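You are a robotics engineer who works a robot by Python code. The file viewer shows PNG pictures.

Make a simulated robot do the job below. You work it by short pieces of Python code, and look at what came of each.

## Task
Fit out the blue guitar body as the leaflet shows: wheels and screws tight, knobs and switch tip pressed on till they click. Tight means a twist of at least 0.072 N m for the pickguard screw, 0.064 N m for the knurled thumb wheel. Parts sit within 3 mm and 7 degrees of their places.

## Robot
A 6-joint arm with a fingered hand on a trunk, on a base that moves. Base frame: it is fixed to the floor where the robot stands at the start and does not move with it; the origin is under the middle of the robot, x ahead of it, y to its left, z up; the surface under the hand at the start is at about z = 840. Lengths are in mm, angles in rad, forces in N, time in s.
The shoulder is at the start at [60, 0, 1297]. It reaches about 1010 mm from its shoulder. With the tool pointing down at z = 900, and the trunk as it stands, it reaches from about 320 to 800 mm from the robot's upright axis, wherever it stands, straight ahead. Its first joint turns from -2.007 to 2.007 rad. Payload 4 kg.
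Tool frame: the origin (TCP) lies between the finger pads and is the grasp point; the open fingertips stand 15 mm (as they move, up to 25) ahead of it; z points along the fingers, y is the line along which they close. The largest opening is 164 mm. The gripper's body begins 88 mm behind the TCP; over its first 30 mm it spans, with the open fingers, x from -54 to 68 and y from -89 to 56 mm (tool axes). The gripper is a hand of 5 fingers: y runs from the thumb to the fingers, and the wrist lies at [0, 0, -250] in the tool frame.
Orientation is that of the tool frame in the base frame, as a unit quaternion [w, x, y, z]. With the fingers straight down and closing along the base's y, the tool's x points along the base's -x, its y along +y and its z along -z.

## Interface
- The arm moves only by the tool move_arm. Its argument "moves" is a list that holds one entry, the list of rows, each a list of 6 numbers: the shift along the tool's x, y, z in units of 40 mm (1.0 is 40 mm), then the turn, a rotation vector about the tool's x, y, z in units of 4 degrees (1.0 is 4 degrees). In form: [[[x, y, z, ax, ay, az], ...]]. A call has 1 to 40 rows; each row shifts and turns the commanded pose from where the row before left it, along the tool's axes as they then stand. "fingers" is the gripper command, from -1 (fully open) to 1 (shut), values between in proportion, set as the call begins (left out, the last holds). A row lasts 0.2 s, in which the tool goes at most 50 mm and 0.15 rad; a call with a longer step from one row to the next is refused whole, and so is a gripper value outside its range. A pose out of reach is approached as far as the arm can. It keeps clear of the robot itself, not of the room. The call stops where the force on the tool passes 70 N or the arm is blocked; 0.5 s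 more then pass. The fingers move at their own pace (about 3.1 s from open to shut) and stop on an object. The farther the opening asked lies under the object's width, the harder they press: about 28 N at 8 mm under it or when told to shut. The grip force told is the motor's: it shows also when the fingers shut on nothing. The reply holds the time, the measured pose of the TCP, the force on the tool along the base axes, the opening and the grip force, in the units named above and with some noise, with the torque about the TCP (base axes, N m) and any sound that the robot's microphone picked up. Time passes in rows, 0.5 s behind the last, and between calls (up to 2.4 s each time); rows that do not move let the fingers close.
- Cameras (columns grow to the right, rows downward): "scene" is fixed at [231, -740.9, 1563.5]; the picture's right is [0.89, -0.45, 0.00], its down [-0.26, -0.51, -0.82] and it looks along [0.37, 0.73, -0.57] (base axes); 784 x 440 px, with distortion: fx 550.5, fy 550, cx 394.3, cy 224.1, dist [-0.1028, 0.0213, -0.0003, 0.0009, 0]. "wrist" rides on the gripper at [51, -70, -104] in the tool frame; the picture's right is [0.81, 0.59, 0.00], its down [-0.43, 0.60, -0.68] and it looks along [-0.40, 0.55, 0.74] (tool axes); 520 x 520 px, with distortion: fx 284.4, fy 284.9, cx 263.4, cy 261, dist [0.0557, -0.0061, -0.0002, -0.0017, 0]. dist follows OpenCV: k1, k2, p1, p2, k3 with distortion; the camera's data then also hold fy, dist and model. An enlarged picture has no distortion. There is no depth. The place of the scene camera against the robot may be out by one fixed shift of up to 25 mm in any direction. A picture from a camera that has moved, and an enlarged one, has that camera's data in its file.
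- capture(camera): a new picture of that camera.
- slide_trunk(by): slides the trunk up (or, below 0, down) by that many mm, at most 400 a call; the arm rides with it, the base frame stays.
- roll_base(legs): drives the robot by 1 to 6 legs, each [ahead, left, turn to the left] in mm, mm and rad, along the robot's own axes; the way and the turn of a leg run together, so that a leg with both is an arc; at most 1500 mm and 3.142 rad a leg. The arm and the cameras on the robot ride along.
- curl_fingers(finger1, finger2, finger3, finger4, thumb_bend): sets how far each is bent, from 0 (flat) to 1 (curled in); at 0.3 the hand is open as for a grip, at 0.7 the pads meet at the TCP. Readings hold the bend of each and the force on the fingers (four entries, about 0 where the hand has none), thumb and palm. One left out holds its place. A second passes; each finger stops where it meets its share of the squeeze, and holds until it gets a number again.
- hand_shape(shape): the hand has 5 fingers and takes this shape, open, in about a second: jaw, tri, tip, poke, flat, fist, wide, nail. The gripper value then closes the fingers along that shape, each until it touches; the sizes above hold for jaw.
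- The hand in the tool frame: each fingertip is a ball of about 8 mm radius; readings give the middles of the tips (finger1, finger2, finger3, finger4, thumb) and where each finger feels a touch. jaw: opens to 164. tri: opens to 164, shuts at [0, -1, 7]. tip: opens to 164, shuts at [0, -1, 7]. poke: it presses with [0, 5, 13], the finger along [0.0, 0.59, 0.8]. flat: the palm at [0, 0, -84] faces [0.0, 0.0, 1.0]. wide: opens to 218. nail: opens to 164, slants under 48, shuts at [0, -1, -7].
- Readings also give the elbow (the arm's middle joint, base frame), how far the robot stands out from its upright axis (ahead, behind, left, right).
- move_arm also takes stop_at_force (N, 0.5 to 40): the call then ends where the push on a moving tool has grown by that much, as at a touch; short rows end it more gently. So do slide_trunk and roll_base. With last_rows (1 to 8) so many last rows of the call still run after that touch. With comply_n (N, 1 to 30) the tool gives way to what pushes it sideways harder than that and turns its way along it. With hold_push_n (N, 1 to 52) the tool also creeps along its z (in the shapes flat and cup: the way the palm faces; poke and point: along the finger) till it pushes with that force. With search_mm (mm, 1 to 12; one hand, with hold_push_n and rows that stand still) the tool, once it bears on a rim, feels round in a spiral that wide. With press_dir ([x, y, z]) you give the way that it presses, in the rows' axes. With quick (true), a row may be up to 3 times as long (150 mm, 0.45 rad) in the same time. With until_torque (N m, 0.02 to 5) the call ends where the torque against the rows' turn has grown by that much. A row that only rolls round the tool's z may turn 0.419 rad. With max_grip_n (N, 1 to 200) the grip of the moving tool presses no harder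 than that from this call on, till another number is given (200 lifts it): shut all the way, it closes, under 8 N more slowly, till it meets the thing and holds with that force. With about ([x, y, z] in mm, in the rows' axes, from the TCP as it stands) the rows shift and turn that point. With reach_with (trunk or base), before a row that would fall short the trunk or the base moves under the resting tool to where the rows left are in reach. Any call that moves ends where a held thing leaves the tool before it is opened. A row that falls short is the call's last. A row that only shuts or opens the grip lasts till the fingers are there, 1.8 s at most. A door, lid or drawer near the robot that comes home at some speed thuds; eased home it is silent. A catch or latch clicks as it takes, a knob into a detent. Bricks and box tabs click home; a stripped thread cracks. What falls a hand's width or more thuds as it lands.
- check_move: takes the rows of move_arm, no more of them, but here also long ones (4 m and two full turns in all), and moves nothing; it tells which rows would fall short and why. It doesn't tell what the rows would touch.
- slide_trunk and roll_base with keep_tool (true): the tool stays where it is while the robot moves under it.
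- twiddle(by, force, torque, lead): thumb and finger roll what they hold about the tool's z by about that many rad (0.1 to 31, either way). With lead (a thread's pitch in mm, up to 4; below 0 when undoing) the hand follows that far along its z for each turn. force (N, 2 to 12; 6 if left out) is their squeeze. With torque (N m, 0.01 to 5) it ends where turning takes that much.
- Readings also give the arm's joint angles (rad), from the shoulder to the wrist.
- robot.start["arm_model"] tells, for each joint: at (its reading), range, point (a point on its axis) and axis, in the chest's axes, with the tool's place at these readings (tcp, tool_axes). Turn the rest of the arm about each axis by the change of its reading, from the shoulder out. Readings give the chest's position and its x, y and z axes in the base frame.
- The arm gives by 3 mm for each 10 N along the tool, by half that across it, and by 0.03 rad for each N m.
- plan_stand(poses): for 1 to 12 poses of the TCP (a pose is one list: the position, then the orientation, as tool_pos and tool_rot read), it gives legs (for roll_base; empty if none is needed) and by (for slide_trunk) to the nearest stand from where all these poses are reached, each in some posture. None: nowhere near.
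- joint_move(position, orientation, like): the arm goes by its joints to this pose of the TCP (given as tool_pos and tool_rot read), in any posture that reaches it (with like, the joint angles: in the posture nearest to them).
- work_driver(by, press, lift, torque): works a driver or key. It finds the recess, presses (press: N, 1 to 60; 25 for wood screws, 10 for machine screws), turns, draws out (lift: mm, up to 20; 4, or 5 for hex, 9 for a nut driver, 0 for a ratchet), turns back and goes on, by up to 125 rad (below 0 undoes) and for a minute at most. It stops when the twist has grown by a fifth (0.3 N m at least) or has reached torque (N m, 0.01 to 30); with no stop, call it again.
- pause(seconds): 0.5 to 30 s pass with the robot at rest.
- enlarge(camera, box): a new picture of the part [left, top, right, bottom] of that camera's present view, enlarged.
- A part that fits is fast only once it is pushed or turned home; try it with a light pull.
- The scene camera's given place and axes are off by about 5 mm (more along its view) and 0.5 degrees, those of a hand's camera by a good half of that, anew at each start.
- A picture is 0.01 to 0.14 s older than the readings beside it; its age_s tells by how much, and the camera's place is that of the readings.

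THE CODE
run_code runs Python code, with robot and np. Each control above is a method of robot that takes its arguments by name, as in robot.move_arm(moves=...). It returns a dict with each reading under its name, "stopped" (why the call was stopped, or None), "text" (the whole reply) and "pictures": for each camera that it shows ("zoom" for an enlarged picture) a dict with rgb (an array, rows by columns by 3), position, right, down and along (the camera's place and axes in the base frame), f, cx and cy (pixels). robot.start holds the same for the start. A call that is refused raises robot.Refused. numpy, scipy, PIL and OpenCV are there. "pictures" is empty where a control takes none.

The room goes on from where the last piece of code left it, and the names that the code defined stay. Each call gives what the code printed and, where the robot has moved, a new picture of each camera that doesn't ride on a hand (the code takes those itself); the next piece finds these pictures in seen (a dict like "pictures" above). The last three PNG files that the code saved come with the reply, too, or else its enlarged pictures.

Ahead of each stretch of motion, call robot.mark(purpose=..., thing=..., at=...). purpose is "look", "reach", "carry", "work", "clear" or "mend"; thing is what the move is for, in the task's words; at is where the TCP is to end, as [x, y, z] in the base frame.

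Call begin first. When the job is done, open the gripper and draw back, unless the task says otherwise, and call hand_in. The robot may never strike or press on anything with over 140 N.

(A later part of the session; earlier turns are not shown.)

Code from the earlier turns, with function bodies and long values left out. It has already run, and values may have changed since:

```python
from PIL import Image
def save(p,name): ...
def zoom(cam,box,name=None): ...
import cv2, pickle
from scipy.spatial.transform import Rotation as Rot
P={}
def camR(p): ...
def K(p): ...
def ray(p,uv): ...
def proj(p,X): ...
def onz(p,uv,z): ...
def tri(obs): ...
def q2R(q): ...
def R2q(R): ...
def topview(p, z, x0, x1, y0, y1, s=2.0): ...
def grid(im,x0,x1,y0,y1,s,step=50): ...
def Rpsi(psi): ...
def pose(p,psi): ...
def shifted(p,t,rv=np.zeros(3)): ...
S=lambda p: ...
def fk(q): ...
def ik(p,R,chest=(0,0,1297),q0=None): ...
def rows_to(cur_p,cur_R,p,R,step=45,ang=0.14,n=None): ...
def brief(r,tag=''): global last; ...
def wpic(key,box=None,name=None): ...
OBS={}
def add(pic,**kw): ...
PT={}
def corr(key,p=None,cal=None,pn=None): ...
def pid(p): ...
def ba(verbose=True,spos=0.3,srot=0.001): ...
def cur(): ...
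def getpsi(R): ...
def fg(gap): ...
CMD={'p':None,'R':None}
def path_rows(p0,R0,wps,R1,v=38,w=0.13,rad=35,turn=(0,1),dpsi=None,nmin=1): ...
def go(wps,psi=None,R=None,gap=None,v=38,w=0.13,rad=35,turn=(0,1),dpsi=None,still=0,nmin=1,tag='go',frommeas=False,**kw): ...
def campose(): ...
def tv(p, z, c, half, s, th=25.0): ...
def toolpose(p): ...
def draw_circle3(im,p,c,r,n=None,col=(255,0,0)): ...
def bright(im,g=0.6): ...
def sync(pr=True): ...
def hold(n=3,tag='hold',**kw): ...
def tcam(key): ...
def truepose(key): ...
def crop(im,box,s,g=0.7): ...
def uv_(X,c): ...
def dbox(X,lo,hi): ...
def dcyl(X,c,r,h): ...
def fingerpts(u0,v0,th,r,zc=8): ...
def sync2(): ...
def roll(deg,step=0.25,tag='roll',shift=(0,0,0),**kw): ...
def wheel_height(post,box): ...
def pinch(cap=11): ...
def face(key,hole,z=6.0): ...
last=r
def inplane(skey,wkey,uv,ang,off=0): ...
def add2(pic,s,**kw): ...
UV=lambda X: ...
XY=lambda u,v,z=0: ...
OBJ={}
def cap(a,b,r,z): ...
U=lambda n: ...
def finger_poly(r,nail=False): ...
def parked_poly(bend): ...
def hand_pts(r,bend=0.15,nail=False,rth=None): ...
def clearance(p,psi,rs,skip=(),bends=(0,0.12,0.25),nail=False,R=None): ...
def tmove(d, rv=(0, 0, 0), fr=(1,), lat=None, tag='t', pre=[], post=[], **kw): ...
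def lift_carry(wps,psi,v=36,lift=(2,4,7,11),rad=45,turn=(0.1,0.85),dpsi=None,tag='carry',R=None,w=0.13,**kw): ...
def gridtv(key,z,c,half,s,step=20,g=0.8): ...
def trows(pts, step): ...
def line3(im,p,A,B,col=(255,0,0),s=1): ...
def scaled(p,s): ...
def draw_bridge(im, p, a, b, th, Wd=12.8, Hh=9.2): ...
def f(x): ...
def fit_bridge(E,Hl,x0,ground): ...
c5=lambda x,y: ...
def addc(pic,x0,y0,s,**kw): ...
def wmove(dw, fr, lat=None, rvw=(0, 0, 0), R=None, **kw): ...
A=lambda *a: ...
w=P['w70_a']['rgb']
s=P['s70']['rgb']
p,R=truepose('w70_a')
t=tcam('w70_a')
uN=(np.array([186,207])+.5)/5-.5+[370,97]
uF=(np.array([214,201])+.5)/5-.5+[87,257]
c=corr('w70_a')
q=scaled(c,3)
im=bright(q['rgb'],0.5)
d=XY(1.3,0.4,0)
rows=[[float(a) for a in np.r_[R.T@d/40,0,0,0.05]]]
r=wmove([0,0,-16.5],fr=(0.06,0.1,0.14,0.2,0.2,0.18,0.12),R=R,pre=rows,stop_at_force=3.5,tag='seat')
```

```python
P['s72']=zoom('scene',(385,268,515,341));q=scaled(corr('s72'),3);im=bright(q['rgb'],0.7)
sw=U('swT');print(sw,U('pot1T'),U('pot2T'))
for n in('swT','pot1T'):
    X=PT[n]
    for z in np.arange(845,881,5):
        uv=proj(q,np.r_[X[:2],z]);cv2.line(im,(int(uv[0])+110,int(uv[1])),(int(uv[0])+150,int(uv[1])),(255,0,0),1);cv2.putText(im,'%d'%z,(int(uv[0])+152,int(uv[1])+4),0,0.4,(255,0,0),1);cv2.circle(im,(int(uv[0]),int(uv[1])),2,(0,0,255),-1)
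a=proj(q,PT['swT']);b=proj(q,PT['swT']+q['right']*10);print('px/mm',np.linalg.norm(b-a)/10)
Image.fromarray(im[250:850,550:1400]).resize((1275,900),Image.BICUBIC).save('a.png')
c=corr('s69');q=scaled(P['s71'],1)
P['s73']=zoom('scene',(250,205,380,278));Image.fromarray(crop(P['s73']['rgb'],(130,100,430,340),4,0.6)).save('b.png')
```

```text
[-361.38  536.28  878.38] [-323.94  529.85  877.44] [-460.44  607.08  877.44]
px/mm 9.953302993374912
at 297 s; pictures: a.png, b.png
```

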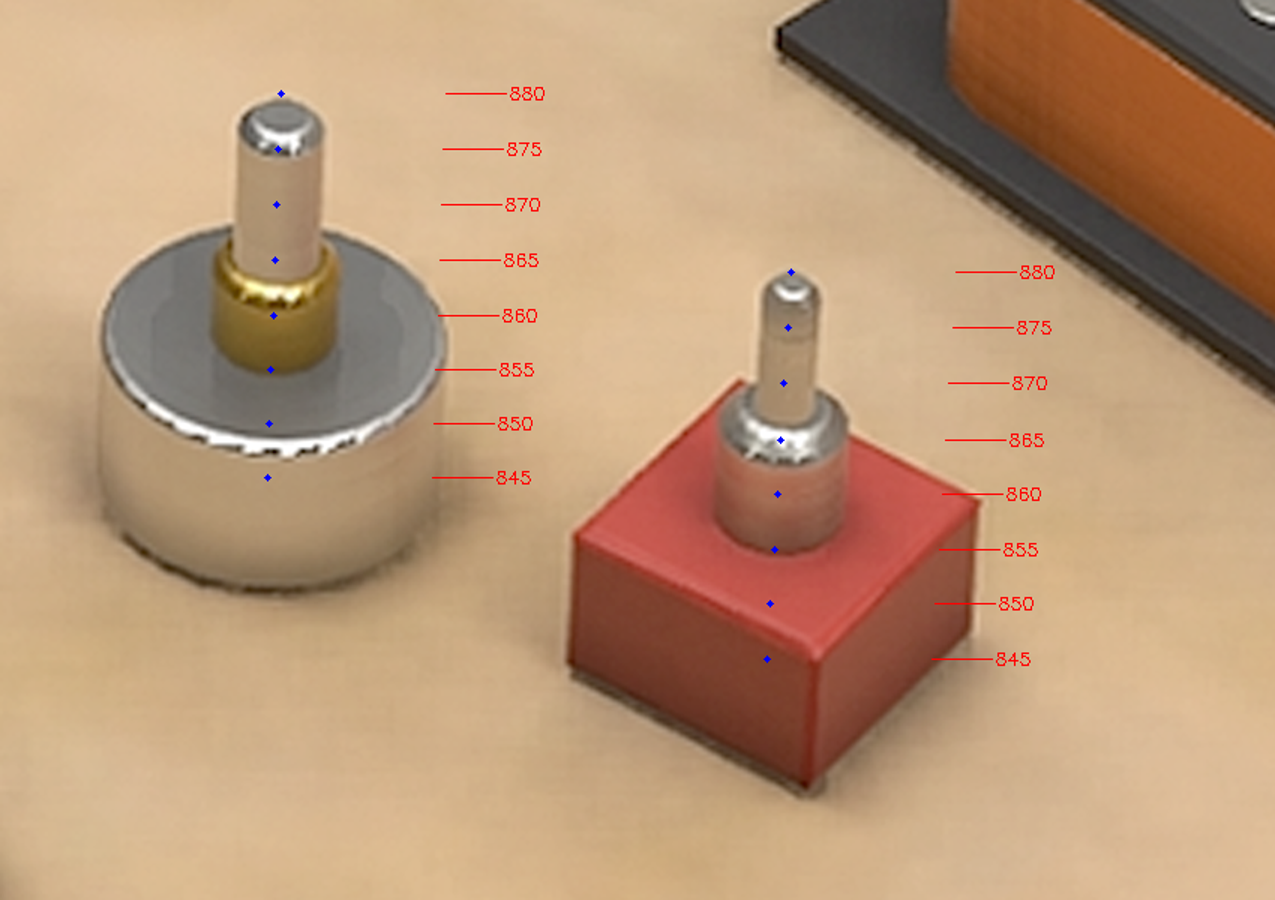

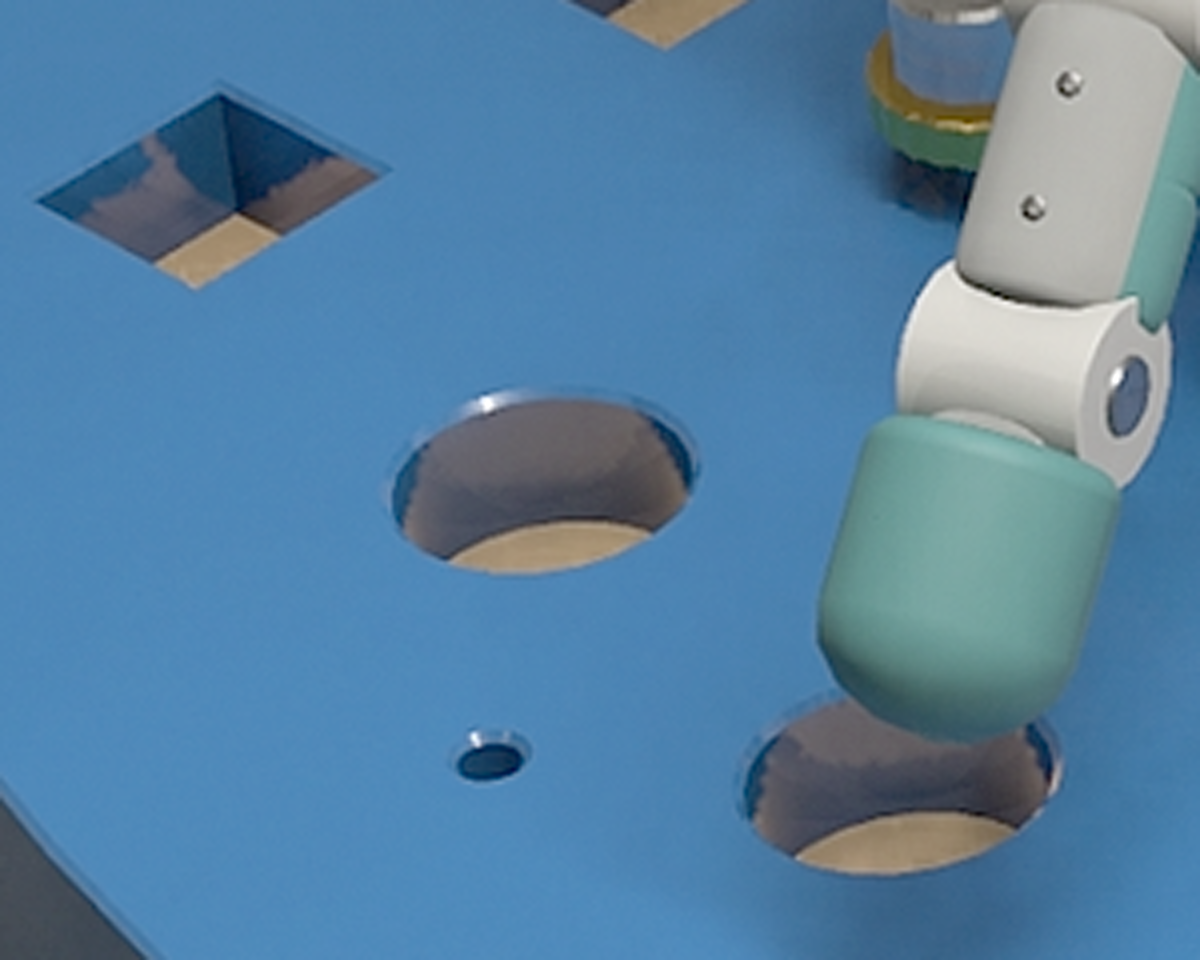

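```python
OBJ['tail']=[(A(-82.2,518.6),A(-82.3,600.4),9.3,903)]
def scan(pk,pl,skip,rs=(8.5,16),psis=range(-200,81,10),nail=True,dp=0,rs2=None):
    for psi in psis:
        a=clearance(pk,psi,rs,skip=skip,nail=nail)[0];b=clearance(pl,psi+dp,rs2 or rs,nail=nail,bends=(0,0.12))[0]
        print(psi,a,b)
scan(XY(sw[0],sw[1],867.3),XY(13.35,477.3,897.5),('switch',))
print(ik(XY(13.35,477.3,897.5),Rpsi(25),chest=(73,-13,1252)),ik(XY(-41.6,465.6,897.5),Rpsi(25),chest=(73,-13,1252)),ik(XY(-94.7,455.6,897.5),Rpsi(25),chest=(73,-13,1252)))
```

```text
-200 ('f1@0.12', 'cov1', -4.5) ('f1@0.12', 'bridge', -8.8)
-190 ('f1@0.12', 'cov1', -6.0) ('f1@0.00', 'bridge', 2.2)
-180 ('f1@0.12', 'cov1', 5.5) ('f1@0.00', 'posts', 19.1)
-170 ('f1@0.12', 'pu2', -3.1) ('f2', 'bridge', 16.0)
-160 ('th', 'pot1', -1.4) ('f2', 'bridge', 11.3)
-150 ('th', 'pot1', -4.7) ('f2', 'bridge', 9.6)
-140 ('th', 'pot1', -4.9) ('f2', 'bridge', 11.1)
-130 ('f1@0.25', 'pu1', -8.2) ('f2', 'bridge', 15.7)
-120 ('f1@0.25', 'pu1', -0.0) ('f2', 'bridge', 22.0)
-110 ('th', 'pot1', 8.2) ('f3', 'bridge', 23.7)
-100 ('f2', 'pu3', 10.7) ('f3', 'bridge', 17.2)
-90 ('f2', 'pu3', 11.7) ('f3', 'bridge', 12.1)
-80 ('f1@0.25', 'knobA', 3.3) ('f3', 'bridge', 9.7)
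-70 ('f1@0.25', 'knobA', -7.2) ('f3', 'bridge', 10.6)
-60 ('f1@0.25', 'knobA', -2.2) ('f3', 'bridge', 14.6)
-50 ('f3', 'pu3', 10.6) ('f3', 'bridge', 20.7)
-40 ('f3', 'pu3', 10.3) ('f4@0.12', 'tail', 12.5)
-30 ('f2', 'pot1', 5.9) ('f4@0.12', 'tail', -5.3)
-20 ('f2', 'pot1', 0.6) ('f4@0.12', 'tail', -8.0)
-10 ('f4@0.00', 'pot2', -7.4) ('f4@0.12', 'tail', -8.0)
0 ('f2', 'pot1', -5.0) ('f4@0.00', 'tail', -0.8)
10 ('f2', 'pot1', -3.6) ('f4@0.12', 'bridge', -8.8)
20 ('f4@0.12', 'cov1', -6.0) ('f4@0.00', 'bridge', -8.2)
30 ('f4@0.12', 'cov1', -5.0) ('f4@0.00', 'posts', 8.2)
40 ('f4@0.12', 'pu2', 4.3) ('th', 'bridge', 19.7)
50 ('f4@0.12', 'pu2', -3.9) ('th', 'bridge', 13.8)
60 ('f3', 'pot1', -3.0) ('th', 'bridge', 10.2)
70 ('f3', 'pot1', -5.0) ('th', 'bridge', 9.8)
80 ('f4@0.25', 'pu1', -6.6) ('th', 'bridge', 12.7)
(array([-0.66,  0.58,  0.  ,  2.29,  0.  ,  0.27, -1.35]), np.float64(1.7053025658242404e-13)) (array([-0.51,  0.56, -0.  ,  2.35,  0.  ,  0.24, -1.5 ]), np.float64(7.537701782164117e-14)) (array([-0.36,  0.55,  0.  ,  2.37,  0.  ,  0.22, -1.65]), np.float64(1.2789769243681803e-13))
at 297 s; pictures: none, as the robot has not moved
```

```python
c0,_=sync2()
top=XY(-115,556,958)
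robot.mark(purpose='clear',thing='tailpiece',at=[float(a) for a in top])
r=lift_carry([935,top],25.1,lift=(0,3,8),gap=24,max_grip_n=200,tag='off',rad=20)
robot.mark(purpose='reach',thing='switch',at=[float(a) for a in XY(sw[0],sw[1],867.3)])
r=brief(robot.hand_shape(shape='nail'),'shape')
r=go([XY(sw[0],sw[1],945)],psi=-45,gap=16,v=30,w=0.12)
r=brief(robot.slide_trunk(by=-50),'trunk');CMD['p']=None
print(r['fingertips'],r['chest position'])
wpic('w74',name='a.png');wpic('w74_a',(130,130,390,390),'b.png');P['s74']=zoom('scene',(385,255,515,328),'c.png')
```

```text
off t 299.2 pos [552.7, 130.7, 956.7] psi 25.0 zaxis [0.002, -0.008, -1.0] F [0.5, 0.4, 0.5] T [-0.02, -0.02, 0.01] gap 23.8 grip 0.0 ff [0.0, 0.1, 0.1, 0.0, 0.0, 0.1] stopped None
    > joints allow a turn about the tool's z of: [4.712, -1.222]
    err [ 0.42 -1.01 -1.3 ] [0.0, 0.64, 0.64, 0.03, 0.64]
shape t 300.1 pos [552.7, 130.7, 956.6] psi 25.0 zaxis [0.002, -0.008, -1.0] F [-0.8, 0.1, -0.3] T [0.0, -0.01, -0.03] gap 155.2 grip 0.0 ff [0.0, 0.1, 0.0, 0.0, 0.1, 0.0] stopped None
go t 303.3 pos [637.9, -103.4, 943.6] psi -45.3 zaxis [0.002, 0.004, -1.0] F [-0.5, -0.1, 0.1] T [0.0, 0.02, -0.04] gap 18.9 grip 0.0 ff [0.0, 0.0, 0.0, 0.0, 0.1, 0.0] stopped None
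    > joints allow a turn about the tool's z of: [3.84, -1.92]
    err [-1.04 -3.63 -1.4 ]
trunk t 304.5 pos [637.9, -102.1, 893.7] psi -45.0 zaxis [0.003, 0.001, -1.0] F [-0.1, -0.8, -0.6] T [0.02, 0.0, -0.03] gap 16.1 grip 0.0 ff [0.0, 0.0, 0.0, 0.0, 0.0, 0.0] stopped None
[[111.4, -36.1, -9.6], [9.3, 12.7, -6.7], [-8.3, 13.1, -6.8], [-111.6, -36.1, -9.0], [0.1, -16.2, -7.3]] [73.3, -15.4, 1203.5]
at 304 s; pictures: scene, a.png, b.png, c.png
```

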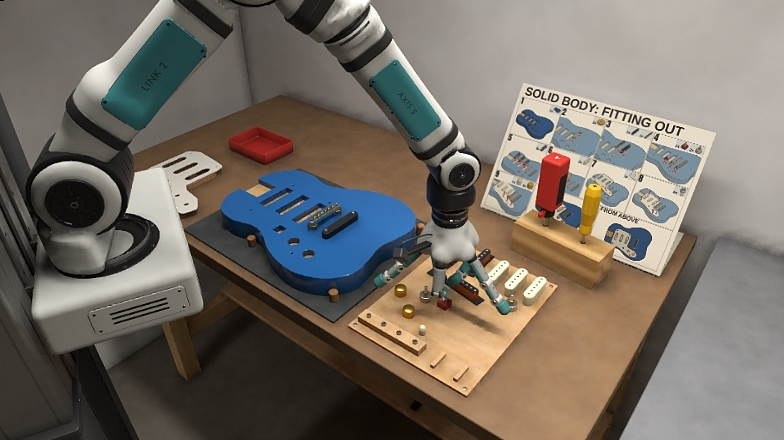

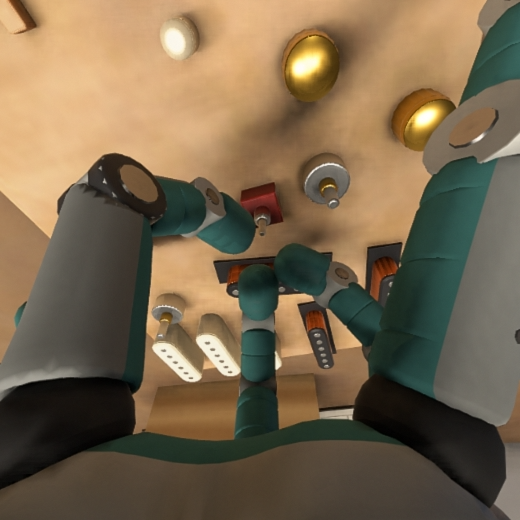

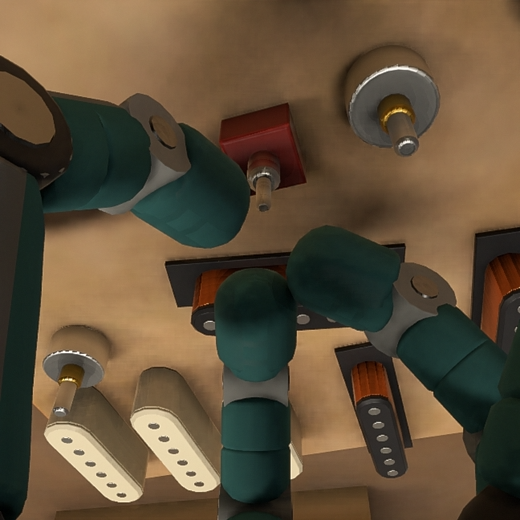

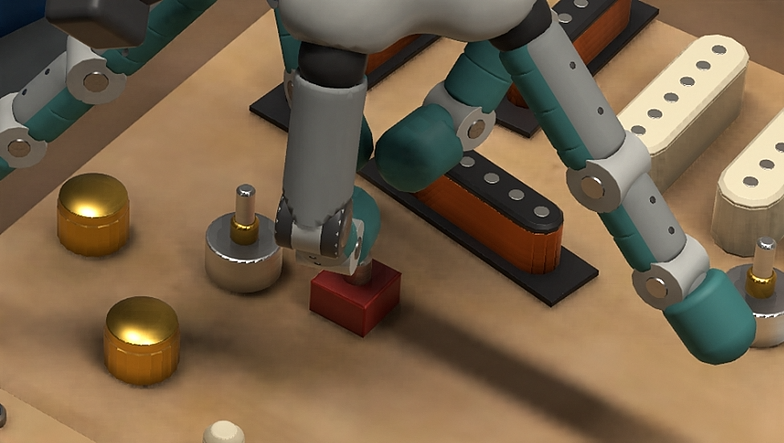

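```python
def sheet(items,name='a.png',half=30,s=5,cols=4,g=0.6):
    # crops round predicted places, with a small cross at the prediction
    tiles=[];SH.clear()
    for key,n in items:
        uv=proj(corr(key),PT[n]) if isinstance(n,str) else np.array(n,float)
        H,W=P[key]['rgb'].shape[:2]
        x0=int(np.clip(round(uv[0])-half,0,W-2*half));y0=int(np.clip(round(uv[1])-half,0,H-2*half))
        t=crop(P[key]['rgb'],(x0,y0,x0+2*half,y0+2*half),s,g);c=((uv-[x0,y0]+0.5)*s-0.5)
        for dx,dy in((1,0),(-1,0),(0,1),(0,-1)): cv2.line(t,(int(c[0]+5*dx),int(c[1]+5*dy)),(int(c[0]+12*dx),int(c[1]+12*dy)),(0,255,0),1)
        cv2.putText(t,str(n),(3,14),0,0.45,(255,255,0),1);cv2.rectangle(t,(0,0),(2*half*s-1,2*half*s-1),(255,255,255),1)
        i=len(tiles);SH.append((key,n,x0,y0,s,(i%cols)*2*half*s,(i//cols)*2*half*s));tiles.append(t)
        print(i,key,n,'cross at',np.round(c+[SH[-1][5],SH[-1][6]]).astype(int).tolist())
    while len(tiles)%cols and len(tiles)>cols: tiles.append(np.zeros_like(tiles[0]))
    Image.fromarray(np.vstack([np.hstack(tiles[i:i+cols]) for i in range(0,len(tiles),cols)])).save(name)
SH=[]
def pix(i,xy):
    key,n,x0,y0,s,ox,oy=SH[i];return (np.array(xy,float)-[ox,oy]+0.5)/s-0.5+[x0,y0]
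def take(i,xy,name=None): OBS[(SH[i][0],name or SH[i][1])]=pix(i,xy)
sheet([('w74_a',n) for n in('swT','pot1T','pot2T','p2a','p2b','c3a','c3b','c2b')])
```

```text
0 w74_a swT cross at [151, 152]
1 w74_a pot1T cross at [450, 150]
2 w74_a pot2T cross at [751, 150]
3 w74_a p2a cross at [1051, 150]
4 w74_a p2b cross at [151, 452]
5 w74_a c3a cross at [450, 451]
6 w74_a c3b cross at [754, 476]
7 w74_a c2b cross at [1050, 451]
at 304 s; pictures: a.png
```

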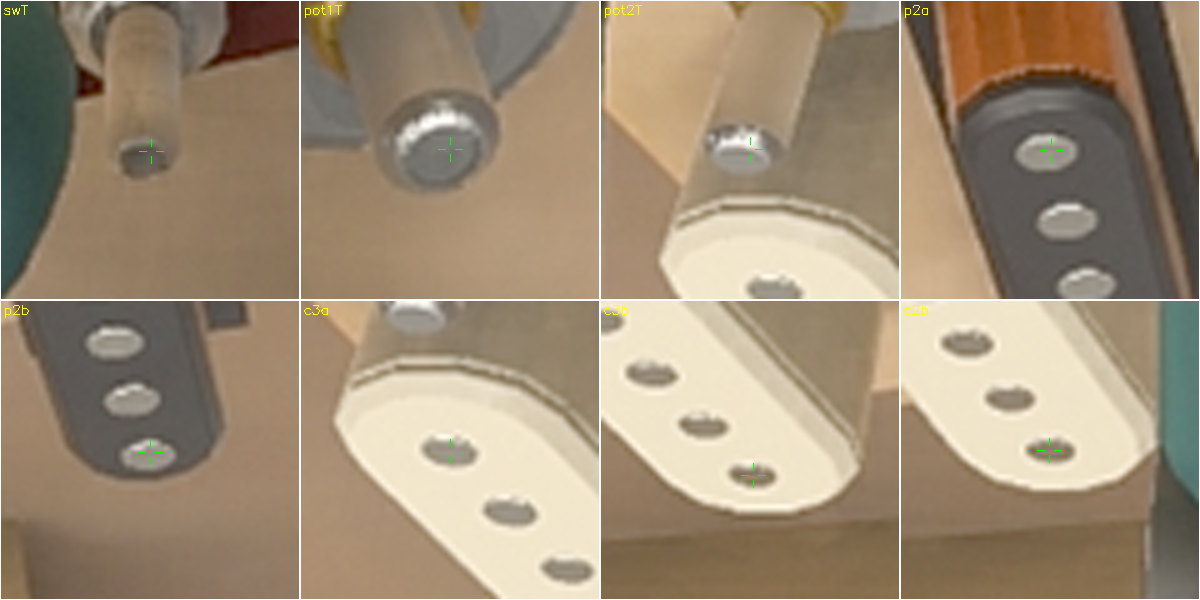

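```python
for i,xy in enumerate([(143,161),(439,155),(741,157),(1046,153),(148,456),(449,452),(752,476),(1050,451)]): take(i,xy)
ba(verbose=False,spos=0.8,srot=0.003)
p,R=truepose('w74_a');print(UV(p),getpsi(R),R[:,2],U('swT'))
t=tcam('w74_a');zt=(R.T@(PT['swT']-p))[2];print(R.T@(PT['swT']-p),onz(t,pix(0,(143,161)),zt))
tgt=np.r_[PT['swT'][:2],867.6];d=tgt-p;print(d)
rvw=np.degrees(Rot.from_matrix(Rpsi(getpsi(R))@R.T).as_rotvec());print(rvw)
r=wmove(d,fr=(0.1,0.25,0.3,0.22,0.13),lat=(0.7,0.3),rvw=rvw,R=R,tag='down',stop_at_force=3)
wpic('w75_a',(180,180,340,340),'a.png');p,R=truepose('w75_a');print(UV(p));P['s75']=zoom('scene',(385,255,515,328),'b.png')
```

```text
wrist [ 3.3  -0.41  1.21] [ 0.18 -0.27 -0.2 ] sd [0.26 0.58 0.72] [0.07 0.08 0.07]
scene [ -1.03   9.9  -21.07] [0.32 0.21 0.51] cost 86.33928082565112 940
  off w3_b p1b [-3.59  1.25]
[-362.99  532.79  892.41] -45.1842585690524 [ 0.  0. -1.] [-361.42  536.25  878.47]
[ 0.29  3.73 13.95] [ 0.22  3.88 13.95]
[  2.47   2.89 -24.81]
[-0.21  0.1  -0.  ]
down t 306.2 pos [640.0, -98.7, 869.9] psi -45.0 zaxis [-0.005, -0.007, -1.0] F [-0.8, 0.1, -0.2] T [-0.01, -0.02, 0.01] gap 16.1 grip 0.0 ff [0.1, 0.1, 0.0, 0.0, 0.0, 0.0] stopped None
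    > joints allow a turn about the tool's z of: [3.84, -2.094]
[-360.42  536.39  867.4 ]
at 306 s; pictures: scene, a.png, b.png
```

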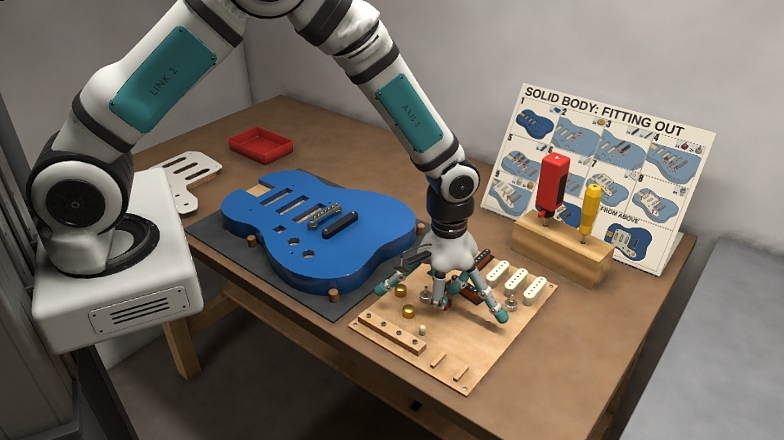

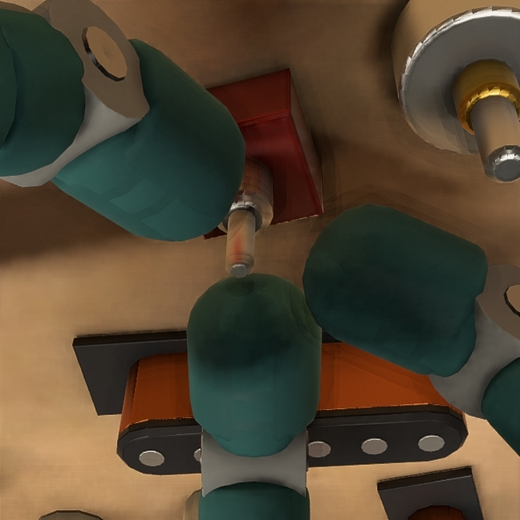

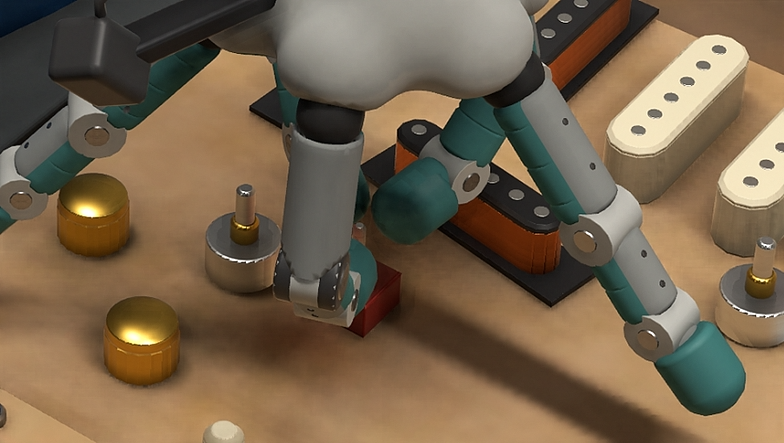

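```python
add('w75_a',swT=(239.5,270.5),pot1T=(508,168),p3a=(151,458),p3b=(431,443))
ba(verbose=False,spos=0.8,srot=0.003)
p,R=truepose('w75_a');print(UV(p),getpsi(R),R[:,2],U('swT'))
t=tcam('w75_a');zt=(R.T@(PT['swT']-p))[2];print(R.T@(PT['swT']-p),onz(t,(239.5,270.5),zt),last['fingertips'])
```

```text
wrist [ 3.29 -0.42  1.19] [ 0.18 -0.27 -0.19] sd [0.26 0.57 0.71] [0.07 0.08 0.07]
scene [ -1.05   9.86 -20.99] [0.32 0.22 0.51] cost 86.951155126173 954
  off w3_b p1b [-3.61  1.23]
[-360.4   536.23  867.6 ] -45.19213795473944 [-0. -0. -1.] [-361.4   536.31  878.51]
[ -0.99  -0.31 -10.91] [ -1.    -0.22 -10.91] [[111.4, -36.1, -9.6], [9.3, 12.7, -6.7], [-8.3, 13.1, -6.8], [-111.6, -36.1, -9.0], [0.1, -16.2, -7.3]]
at 306 s; pictures: none, as the robot has not moved
```

```python
r=brief(robot.move_arm(moves=[[[-0.9/40,-0.1/40,0,0,0,0],[0.]*6,[0.]*6,[0.]*6]],fingers=1.0,max_grip_n=7),'pinch');print(r['fingertips'],r['bend'])
r=brief(robot.curl_fingers(finger1=0,finger4=0),'flat');print(r['fingertips'],r['bend'])
wpic('w76_a',(180,180,340,340),'a.png');P['s76']=zoom('scene',(385,255,515,328),'b.png')
```

```text
pinch t 307.9 pos [640.9, -100.0, 869.2] psi -45.0 zaxis [-0.005, -0.007, -1.0] F [-0.1, -0.2, 1.6] T [-0.03, 0.0, 0.0] gap 0.4 grip 5.0 ff [0.0, 3.5, 3.2, 0.0, 6.1, 0.0] stopped None
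    > mean force: [0.11, -0.33, 0.55]
    > touch: [-, [1.2, 3.2, -2.7], [-2.0, 3.3, -3.4], -, [0.4, -2.3, -4.2]]
    > joints allow a turn about the tool's z of: [3.84, -2.094]
[[98.0, -31.8, 1.6], [6.1, 6.8, -6.7], [-5.9, 7.0, -7.2], [-101.3, -32.8, -2.5], [-0.5, -6.4, -8.0]] [0.17, 0.75, 0.74, 0.15, 0.92]
flat t 308.8 pos [641.0, -99.9, 869.3] psi -45.0 zaxis [-0.005, -0.007, -1.0] F [-0.1, 0.3, 1.2] T [-0.03, 0.01, 0.0] gap 89.9 grip 6.8 ff [0.0, 3.3, 3.7, 0.0, 5.8, 0.0] stopped None
    > mean force: [-0.38, -0.15, 1.04]
    > touch: [-, [-0.5, 2.7, -3.5], [-1.8, 3.0, -3.6], -, [0.3, -2.0, -5.6]]
[[102.5, -33.1, -0.9], [6.1, 6.8, -6.7], [-5.9, 7.0, -7.2], [-104.3, -32.6, -3.2], [-0.5, -6.4, -8.0]] [0.15, 0.74, 0.74, 0.14, 0.92]
at 309 s; pictures: scene, a.png, b.png
```

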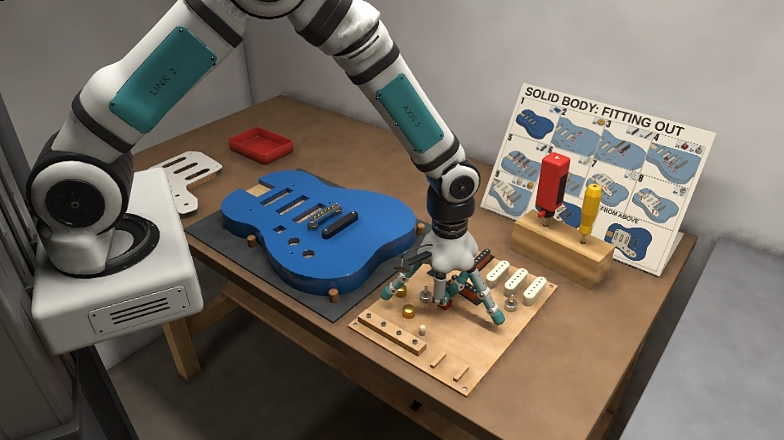

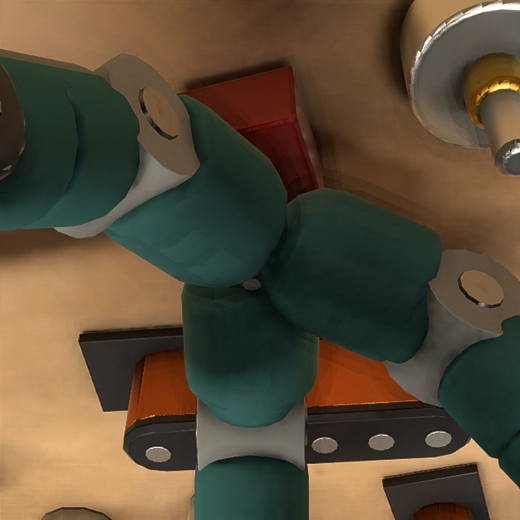

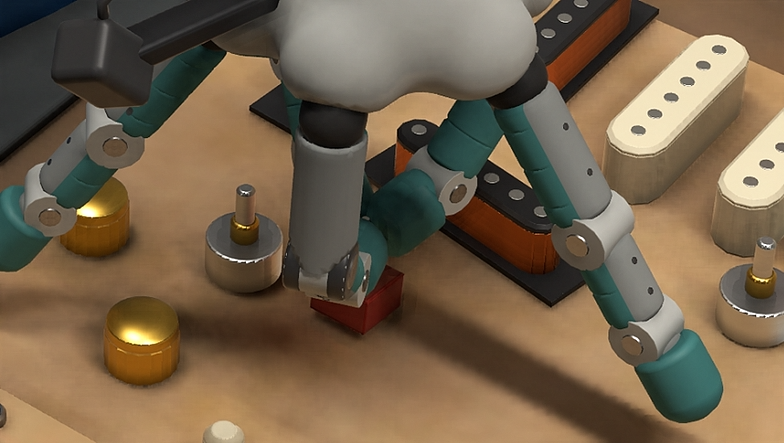

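```python
pk=np.mean([U(n) for n in('swFL','swFR','swNL','swNR')],axis=0);print(pk,[U(n) for n in('swFL','swFR','swNL','swNR')])
robot.mark(purpose='carry',thing='switch',at=[float(a) for a in XY(pk[0],pk[1],898)])
r=lift_carry([945,XY(pk[0],pk[1],945),XY(pk[0],pk[1],918)],-45,v=32,lift=(2,4,7,10),rad=35)
print(r['touch'],r['fingertips'],r['joint angles'])
wpic('w77',name='c.png');wpic('w77_a',(180,150,340,310),'a.png');P['s77']=zoom('scene',(220,195,350,268),'b.png')
```

```text
[ 13.2  477.43 888.85] [array([ 24.48, 488.51, 888.86]), array([  2.15, 488.66, 888.8 ]), array([ 24.2 , 466.42, 888.86]), array([  1.97, 466.13, 888.88])]
carry t 310.5 pos [641.0, -100.6, 913.5] psi -45.0 zaxis [-0.007, -0.006, -1.0] F [0.3, -0.2, -0.1] T [-0.01, 0.0, -0.02] gap 89.5 grip 0.1 ff [0.0, 0.0, 0.0, 0.1, 0.0, 0.0] stopped stopped in row 7: the held thing left the tool; the commanded pose is now the measured one
    > joints allow a turn about the tool's z of: [3.84, -2.094]
    > stopped in row 7: the held thing left the tool; the commanded pose is now the measured one
Traceback (most recent call last):
  File "code141", line 4, in <module>
    print(r['touch'],r['fingertips'],r['joint angles'])
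          ~^^^^^^^^^
KeyError: 'touch'
at 310 s; pictures: scene
```

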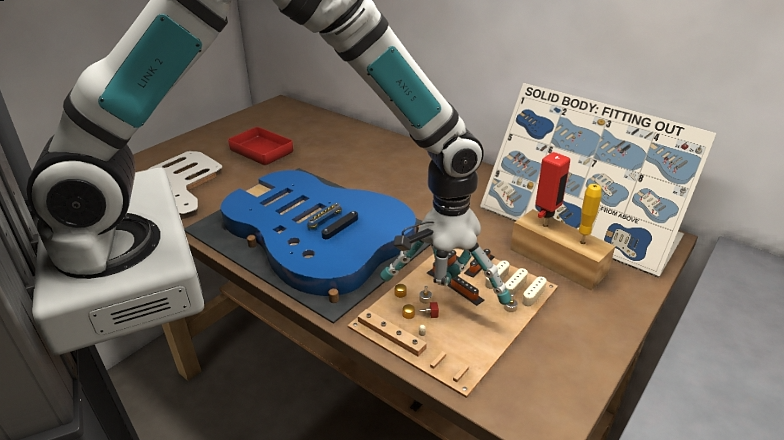

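```python
print(last['text'])
wpic('w77',name='c.png');wpic('w77_a',(160,90,340,270),'a.png');P['s77']=zoom('scene',(370,270,500,343),'b.png')
```

```text
t: 310.5
tool_pos: [641.0, -100.6, 913.5]
tool_rot: [-0.002, 0.383, 0.924, -0.004]
wrist_force: [0.3, -0.2, -0.1]
wrist_torque: [-0.01, 0.0, -0.02]
finger_gap: 89.5
finger_force: 0.1
shape: fingers
bend: [0.16, 0.75, 0.75, 0.1, 0.92]
finger forces: [0.0, 0.0, 0.0, 0.1, 0.0, 0.0]
fingertips: [[100.2, -33.7, -0.8], [4.3, 5.4, -8.1], [-4.6, 7.2, -7.5], [-106.8, -34.8, -8.5], [-0.5, -6.4, -8.1]]
joint angles: [0.166, 0.634, 0.0, 1.861, -0.009, 0.649, -0.939]
elbow: [368.9, -57.3, 1465.9]
joints allow a turn about the tool's z of: [3.84, -2.094]
trunk travel left (down, up): [-731.0, 259.0]
robot x, y, heading: [69.5, -11.7, 0.006]
stands out: [635.0, 335.0, 308.0, 308.0]
chest position: [73.2, -15.4, 1202.3]
chest axes: [[1.0, 0.0019, -0.0023], [-0.0019, 1.0, -0.0003], [0.0023, 0.0003, 1.0]]
stopped in row 7: the held thing left the tool; the commanded pose is now the measured one
at 310 s; pictures: c.png, a.png, b.png
```

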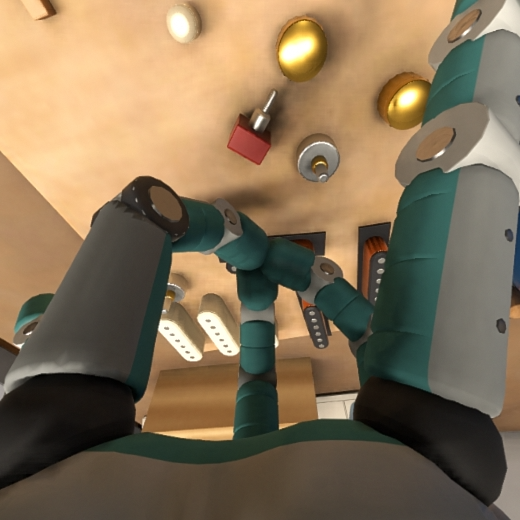

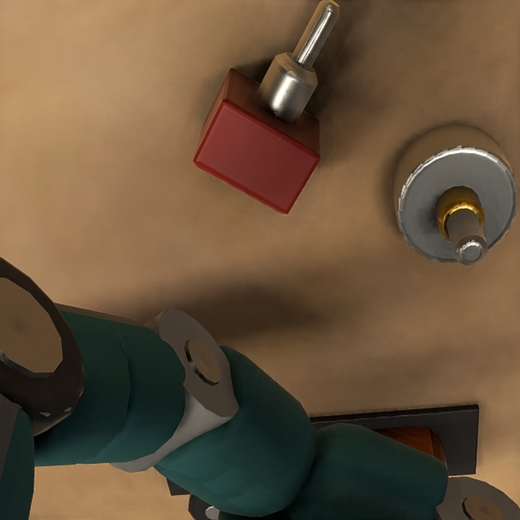

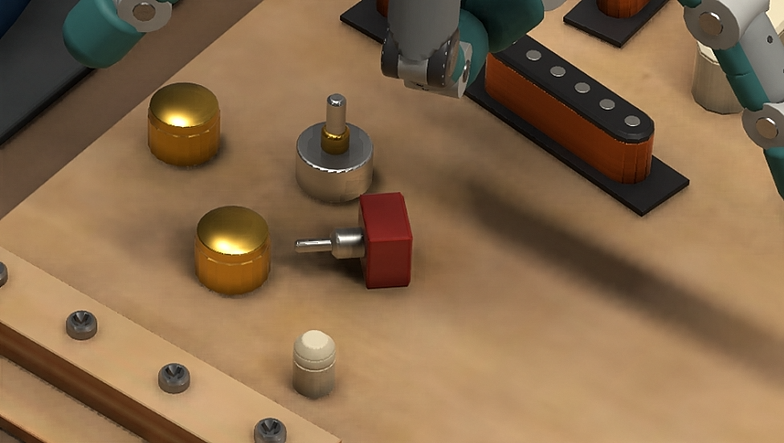

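```python
sheet([('w77_a',(223,99)),('w77_a',(320,157)),('w77_a',(287,213)),('w77_a',(194,161)),('s77',(366,241)),('s77',(362,196)),('s77',(402,193)),('s77',(412,238)),('w77_a','pot1T'),('w77','tipT'),('w77','p2b'),('w77','c3b')],g=0.5)
```

```text
0 w77_a (223, 99) cross at [152, 152]
1 w77_a (320, 157) cross at [452, 152]
2 w77_a (287, 213) cross at [752, 152]
3 w77_a (194, 161) cross at [1052, 152]
4 s77 (366, 241) cross at [152, 452]
5 s77 (362, 196) cross at [452, 452]
6 s77 (402, 193) cross at [752, 452]
7 s77 (412, 238) cross at [1052, 452]
8 w77_a pot1T cross at [154, 752]
9 w77 tipT cross at [451, 717]
10 w77 p2b cross at [750, 750]
11 w77 c3b cross at [1052, 753]
at 310 s; pictures: a.png
```

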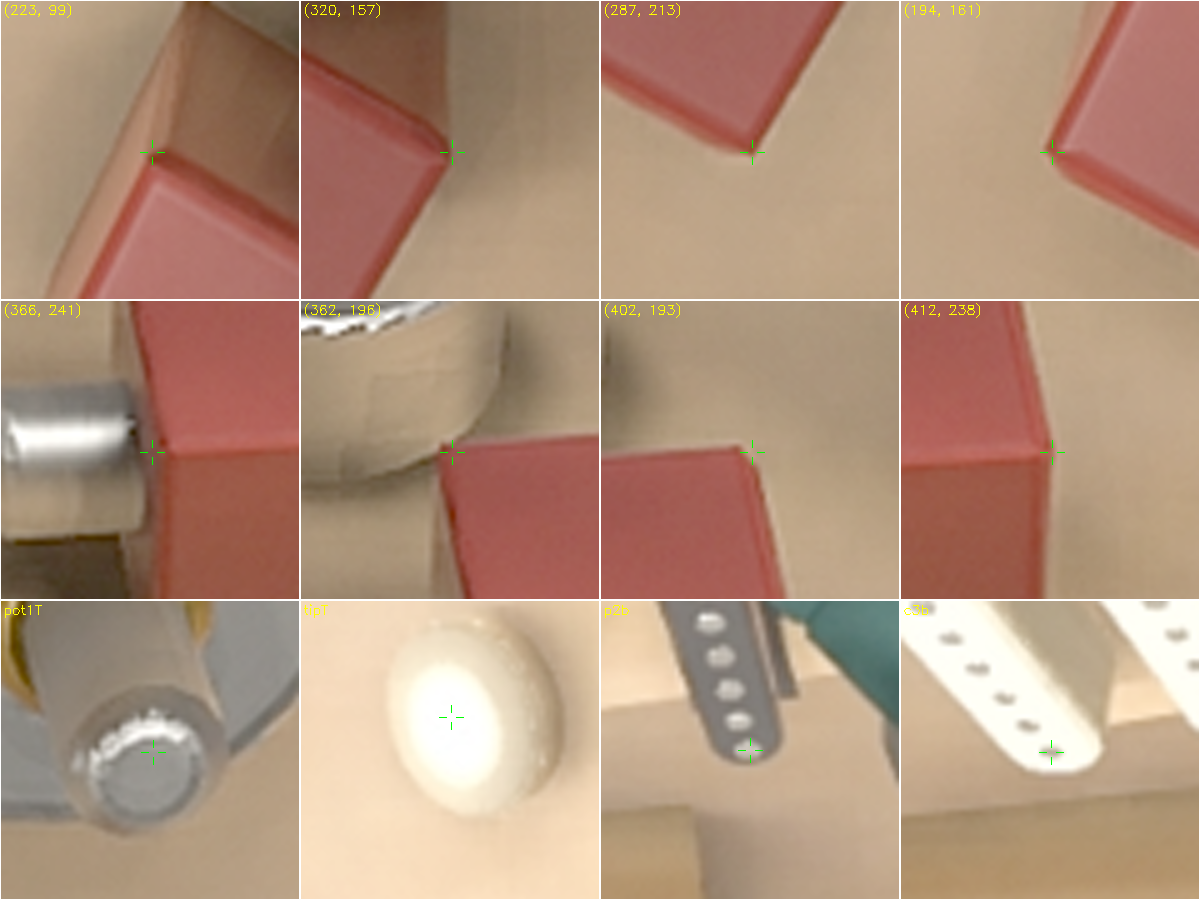

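```python
for i,xy,n in[(0,(152,150),'lsA'),(1,(450,156),'lsB'),(2,(750,158),'lsC'),(3,(1044,158),'lsD'),(4,(163,451),'lsA'),(5,(440,447),'lsB'),(6,(747,446),'lsC'),(7,(1051,453),'lsD'),(8,(149,772),None),(10,(748,751),None),(11,(1051,752),None)]: take(i,xy,n)
ba(verbose=False,spos=0.8,srot=0.003)
Q=np.array([PT[n] for n in('lsA','lsB','lsC','lsD')]);print(Q,[UV(q) for q in Q]);print([np.linalg.norm(Q[i]-Q[(i+1)%4]) for i in range(4)])
e=(Q[1]-Q[0])+(Q[2]-Q[3]);e[2]=0;e/=np.linalg.norm(e);fw=np.array([e[1],-e[0],0]);print(fw,np.degrees(np.arctan2(fw[1],fw[0])),(Q[2]+Q[3]-Q[0]-Q[1])/2)
Pm=(Q[2]+Q[3])/2;print(Pm,UV(Pm))
psiR=np.degrees(np.arctan2(-fw[1],-fw[0]))-198;print(psiR)
ax=np.cross([0,0,-1.],fw);Rr_=Rot.from_rotvec(np.radians(20)*ax).as_matrix()@Rpsi(psiR)
f1=np.array([111.6,-36.2,-9.8]);print(Rr_[:,2],Rr_@f1)
tcp=np.r_[Pm[:2],864.6+7]-2*fw-Rr_@f1;print(tcp,UV(tcp),ik(tcp,Rr_,chest=(73,-15,1202)))
OBJ['switch']=[(UV(Q.mean(0))[:2],UV(Q.mean(0))[:2],0.1,845)]
for s_,dz in((0,0),(13,-4),(32,-6)): print(clearance(tcp+s_*fw+[0,0,dz],0,[20],bends=(0,),nail=True,R=Rr_))
p,R=truepose('w77_a');print(UV(p),UV(p+R@f1))
```

```text
wrist [ 3.29 -0.43  1.17] [ 0.18 -0.27 -0.2 ] sd [0.26 0.57 0.71] [0.07 0.08 0.07]
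scene [ -1.08   9.81 -20.94] [0.32 0.21 0.51] cost 87.808431839056 982
  off w3_b p1b [-3.6   1.22]
[[ 602.56 -115.79  864.34]
 [ 609.92  -97.47  864.46]
 [ 621.47 -101.88  864.47]
 [ 614.6  -120.35  864.02]] [array([-360.47,  496.54,  864.34]), array([-347.  ,  510.97,  864.46]), array([-355.89,  519.56,  864.47]), array([-369.69,  505.51,  864.02])]
[np.float64(19.74076901339268), np.float64(12.362708940317566), np.float64(19.707368965869858), np.float64(12.869060330849717)]
[ 0.93 -0.36  0.  ] -21.14036980291108 [11.79 -4.48 -0.16]
[ 618.03 -111.11  864.24] [-362.79  512.54  864.24]
-39.14036980291107
[ 0.32 -0.12 -0.94] [-105.93   41.02  -30.92]
[ 722.1  -151.42  902.52] [-443.43  589.68  902.52] (array([ 0.2 ,  0.7 , -0.  ,  1.83, -0.21,  0.27, -0.9 ]), np.float64(2.2737367544323206e-13))
[('f1@0.00', 'switch', 18.8), ('f1@0.00', 'pot1', 24.2), ('f3', 'pot2', 30.3), ('f1@0.00', 'knobB', 31.7)]
[('f1@0.00', 'switch', 19.9), ('f3', 'pot2', 25.3), ('f2', 'pot2', 25.6), ('th', 'pot2', 26.0)]
[('f2', 'pot2', 19.0), ('th', 'pot2', 19.5), ('f2', 'cov2', 26.1), ('f3', 'pot2', 28.2)]
[-361.71  537.44  912.14] [-268.81  465.8   922.04]
at 310 s; pictures: none, as the robot has not moved
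```

```python
Rr_=Rot.from_rotvec(np.radians(17)*ax).as_matrix()@Rpsi(psiR)
tcp=np.r_[Pm[:2],864.5+7]-2.5*fw-Rr_@f1
robot.mark(purpose='mend',thing='switch',at=[float(a) for a in tcp])
sync2()
r=go([tcp+[0,0,14],tcp+[0,0,5]],R=Rr_,gap=30,max_grip_n=200,v=26,w=0.08,turn=(0,0.85),rad=12)
print(r['fingertips'],r['bend'],r['joint angles'])
wpic('w78',name='a.png');P['s78']=zoom('scene',(370,270,500,343),'b.png')
p,R=truepose('w78');tip=p+R@np.array(r['fingertips'][0]);print(tip,(tip-Pm)@fw,(tip-Pm)@np.cross([0,0,1],fw))
p,R=cur();tip2=p+R@np.array(r['fingertips'][0]);print(tip2)
q=scaled(corr('s78'),3);im=bright(q['rgb'],0.7);draw_circle3(im,q,tip,8);Image.fromarray(im[300:950,800:1600]).save('c.png')
```

```text
go t 312.3 pos [722.5, -151.0, 904.1] psi -38.4 zaxis [0.269, -0.106, -0.957] F [-0.7, -0.3, 1.6] T [-0.04, -0.02, -0.02] gap 29.4 grip 0.0 ff [0.0, 0.1, 0.1, 0.0, 0.1, 0.0] stopped None
    > joints allow a turn about the tool's z of: [4.014, -1.92]
    err [-0.5   0.76  2.67]
[[109.9, -35.9, -7.6], [13.1, 18.1, -7.0], [-12.9, 17.9, -6.7], [-112.7, -35.9, -11.1], [0.2, -22.9, -7.6]] [0.02, 0.69, 0.69, 0.0, 0.57] [0.209, 0.714, 0.0, 1.787, -0.14, 0.351, -0.972]
[ 616.2  -110.64  875.15] -1.8825782666393207 -0.22043071190681549
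[ 617.12 -110.54  877.95]
at 312 s; pictures: scene, a.png, b.png, c.png
```

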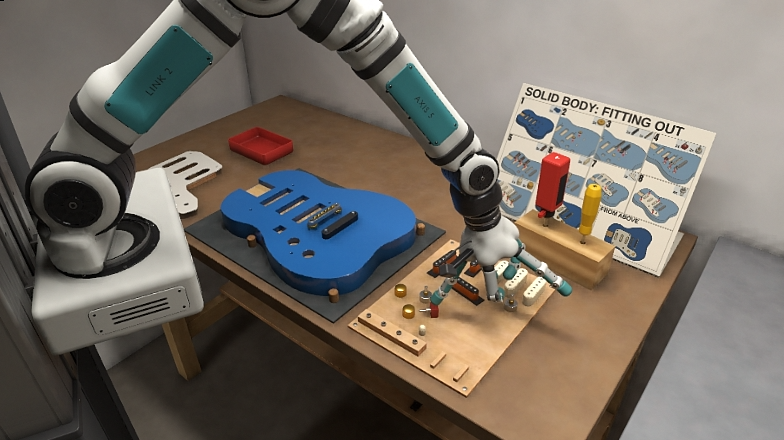

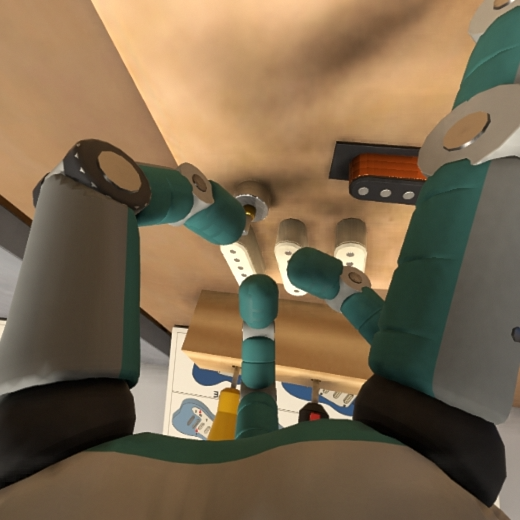

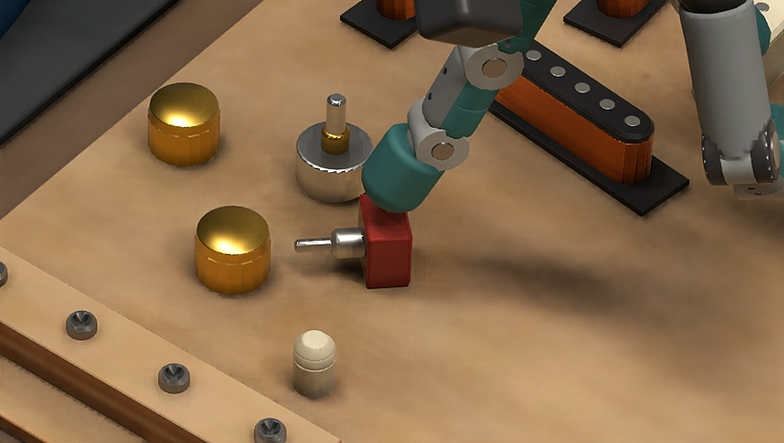

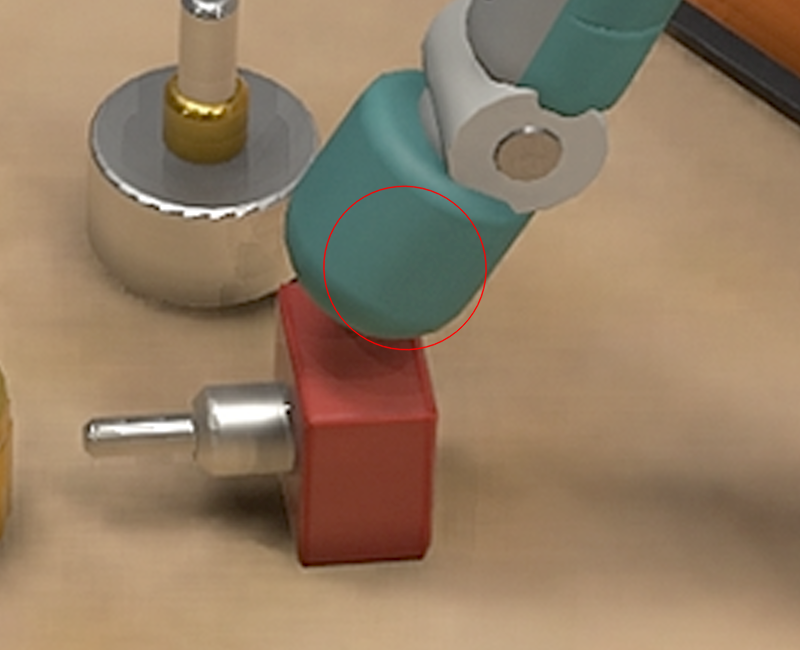

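```python
r=wmove(1.0*fw+[0,0,-5.5],fr=(0.4,0.35,0.25),lat=(1,),R=Rr_,tag='press')
print(r['fingertips'],r.get('touch'))
P['s79']=zoom('scene',(400,285,465,322),'b.png');wpic('w79')
p,R=truepose('w79');tip=p+R@np.array(r['fingertips'][0]);print(tip,(tip-Pm)@fw)
if r.get('touch') and r['touch'][0]: tt=p+R@np.array(r['touch'][0]);print(tt,(tt-Pm)@fw)
```

```text
press t 313.3 pos [721.6, -151.4, 899.6] psi -38.4 zaxis [0.269, -0.106, -0.957] F [0.1, -0.2, 2.1] T [0.03, 0.1, -0.01] gap 29.7 grip 0.0 ff [0.8, 0.1, 0.0, 0.0, 0.1, 0.0] stopped None
    > touch: [[112.3, -36.1, -1.2], -, -, -, -]
    > joints allow a turn about the tool's z of: [4.014, -1.92]
[[109.9, -35.9, -7.6], [13.1, 18.1, -7.0], [-12.9, 17.9, -6.7], [-112.7, -35.9, -11.1], [0.2, -22.9, -7.6]] [[112.3, -36.1, -1.2], None, None, None, None]
[ 616.3  -110.67  870.37] -1.7730936153438652
[ 616.13 -110.03  863.57] -2.1621955205907324
at 313 s; pictures: scene, b.png
```

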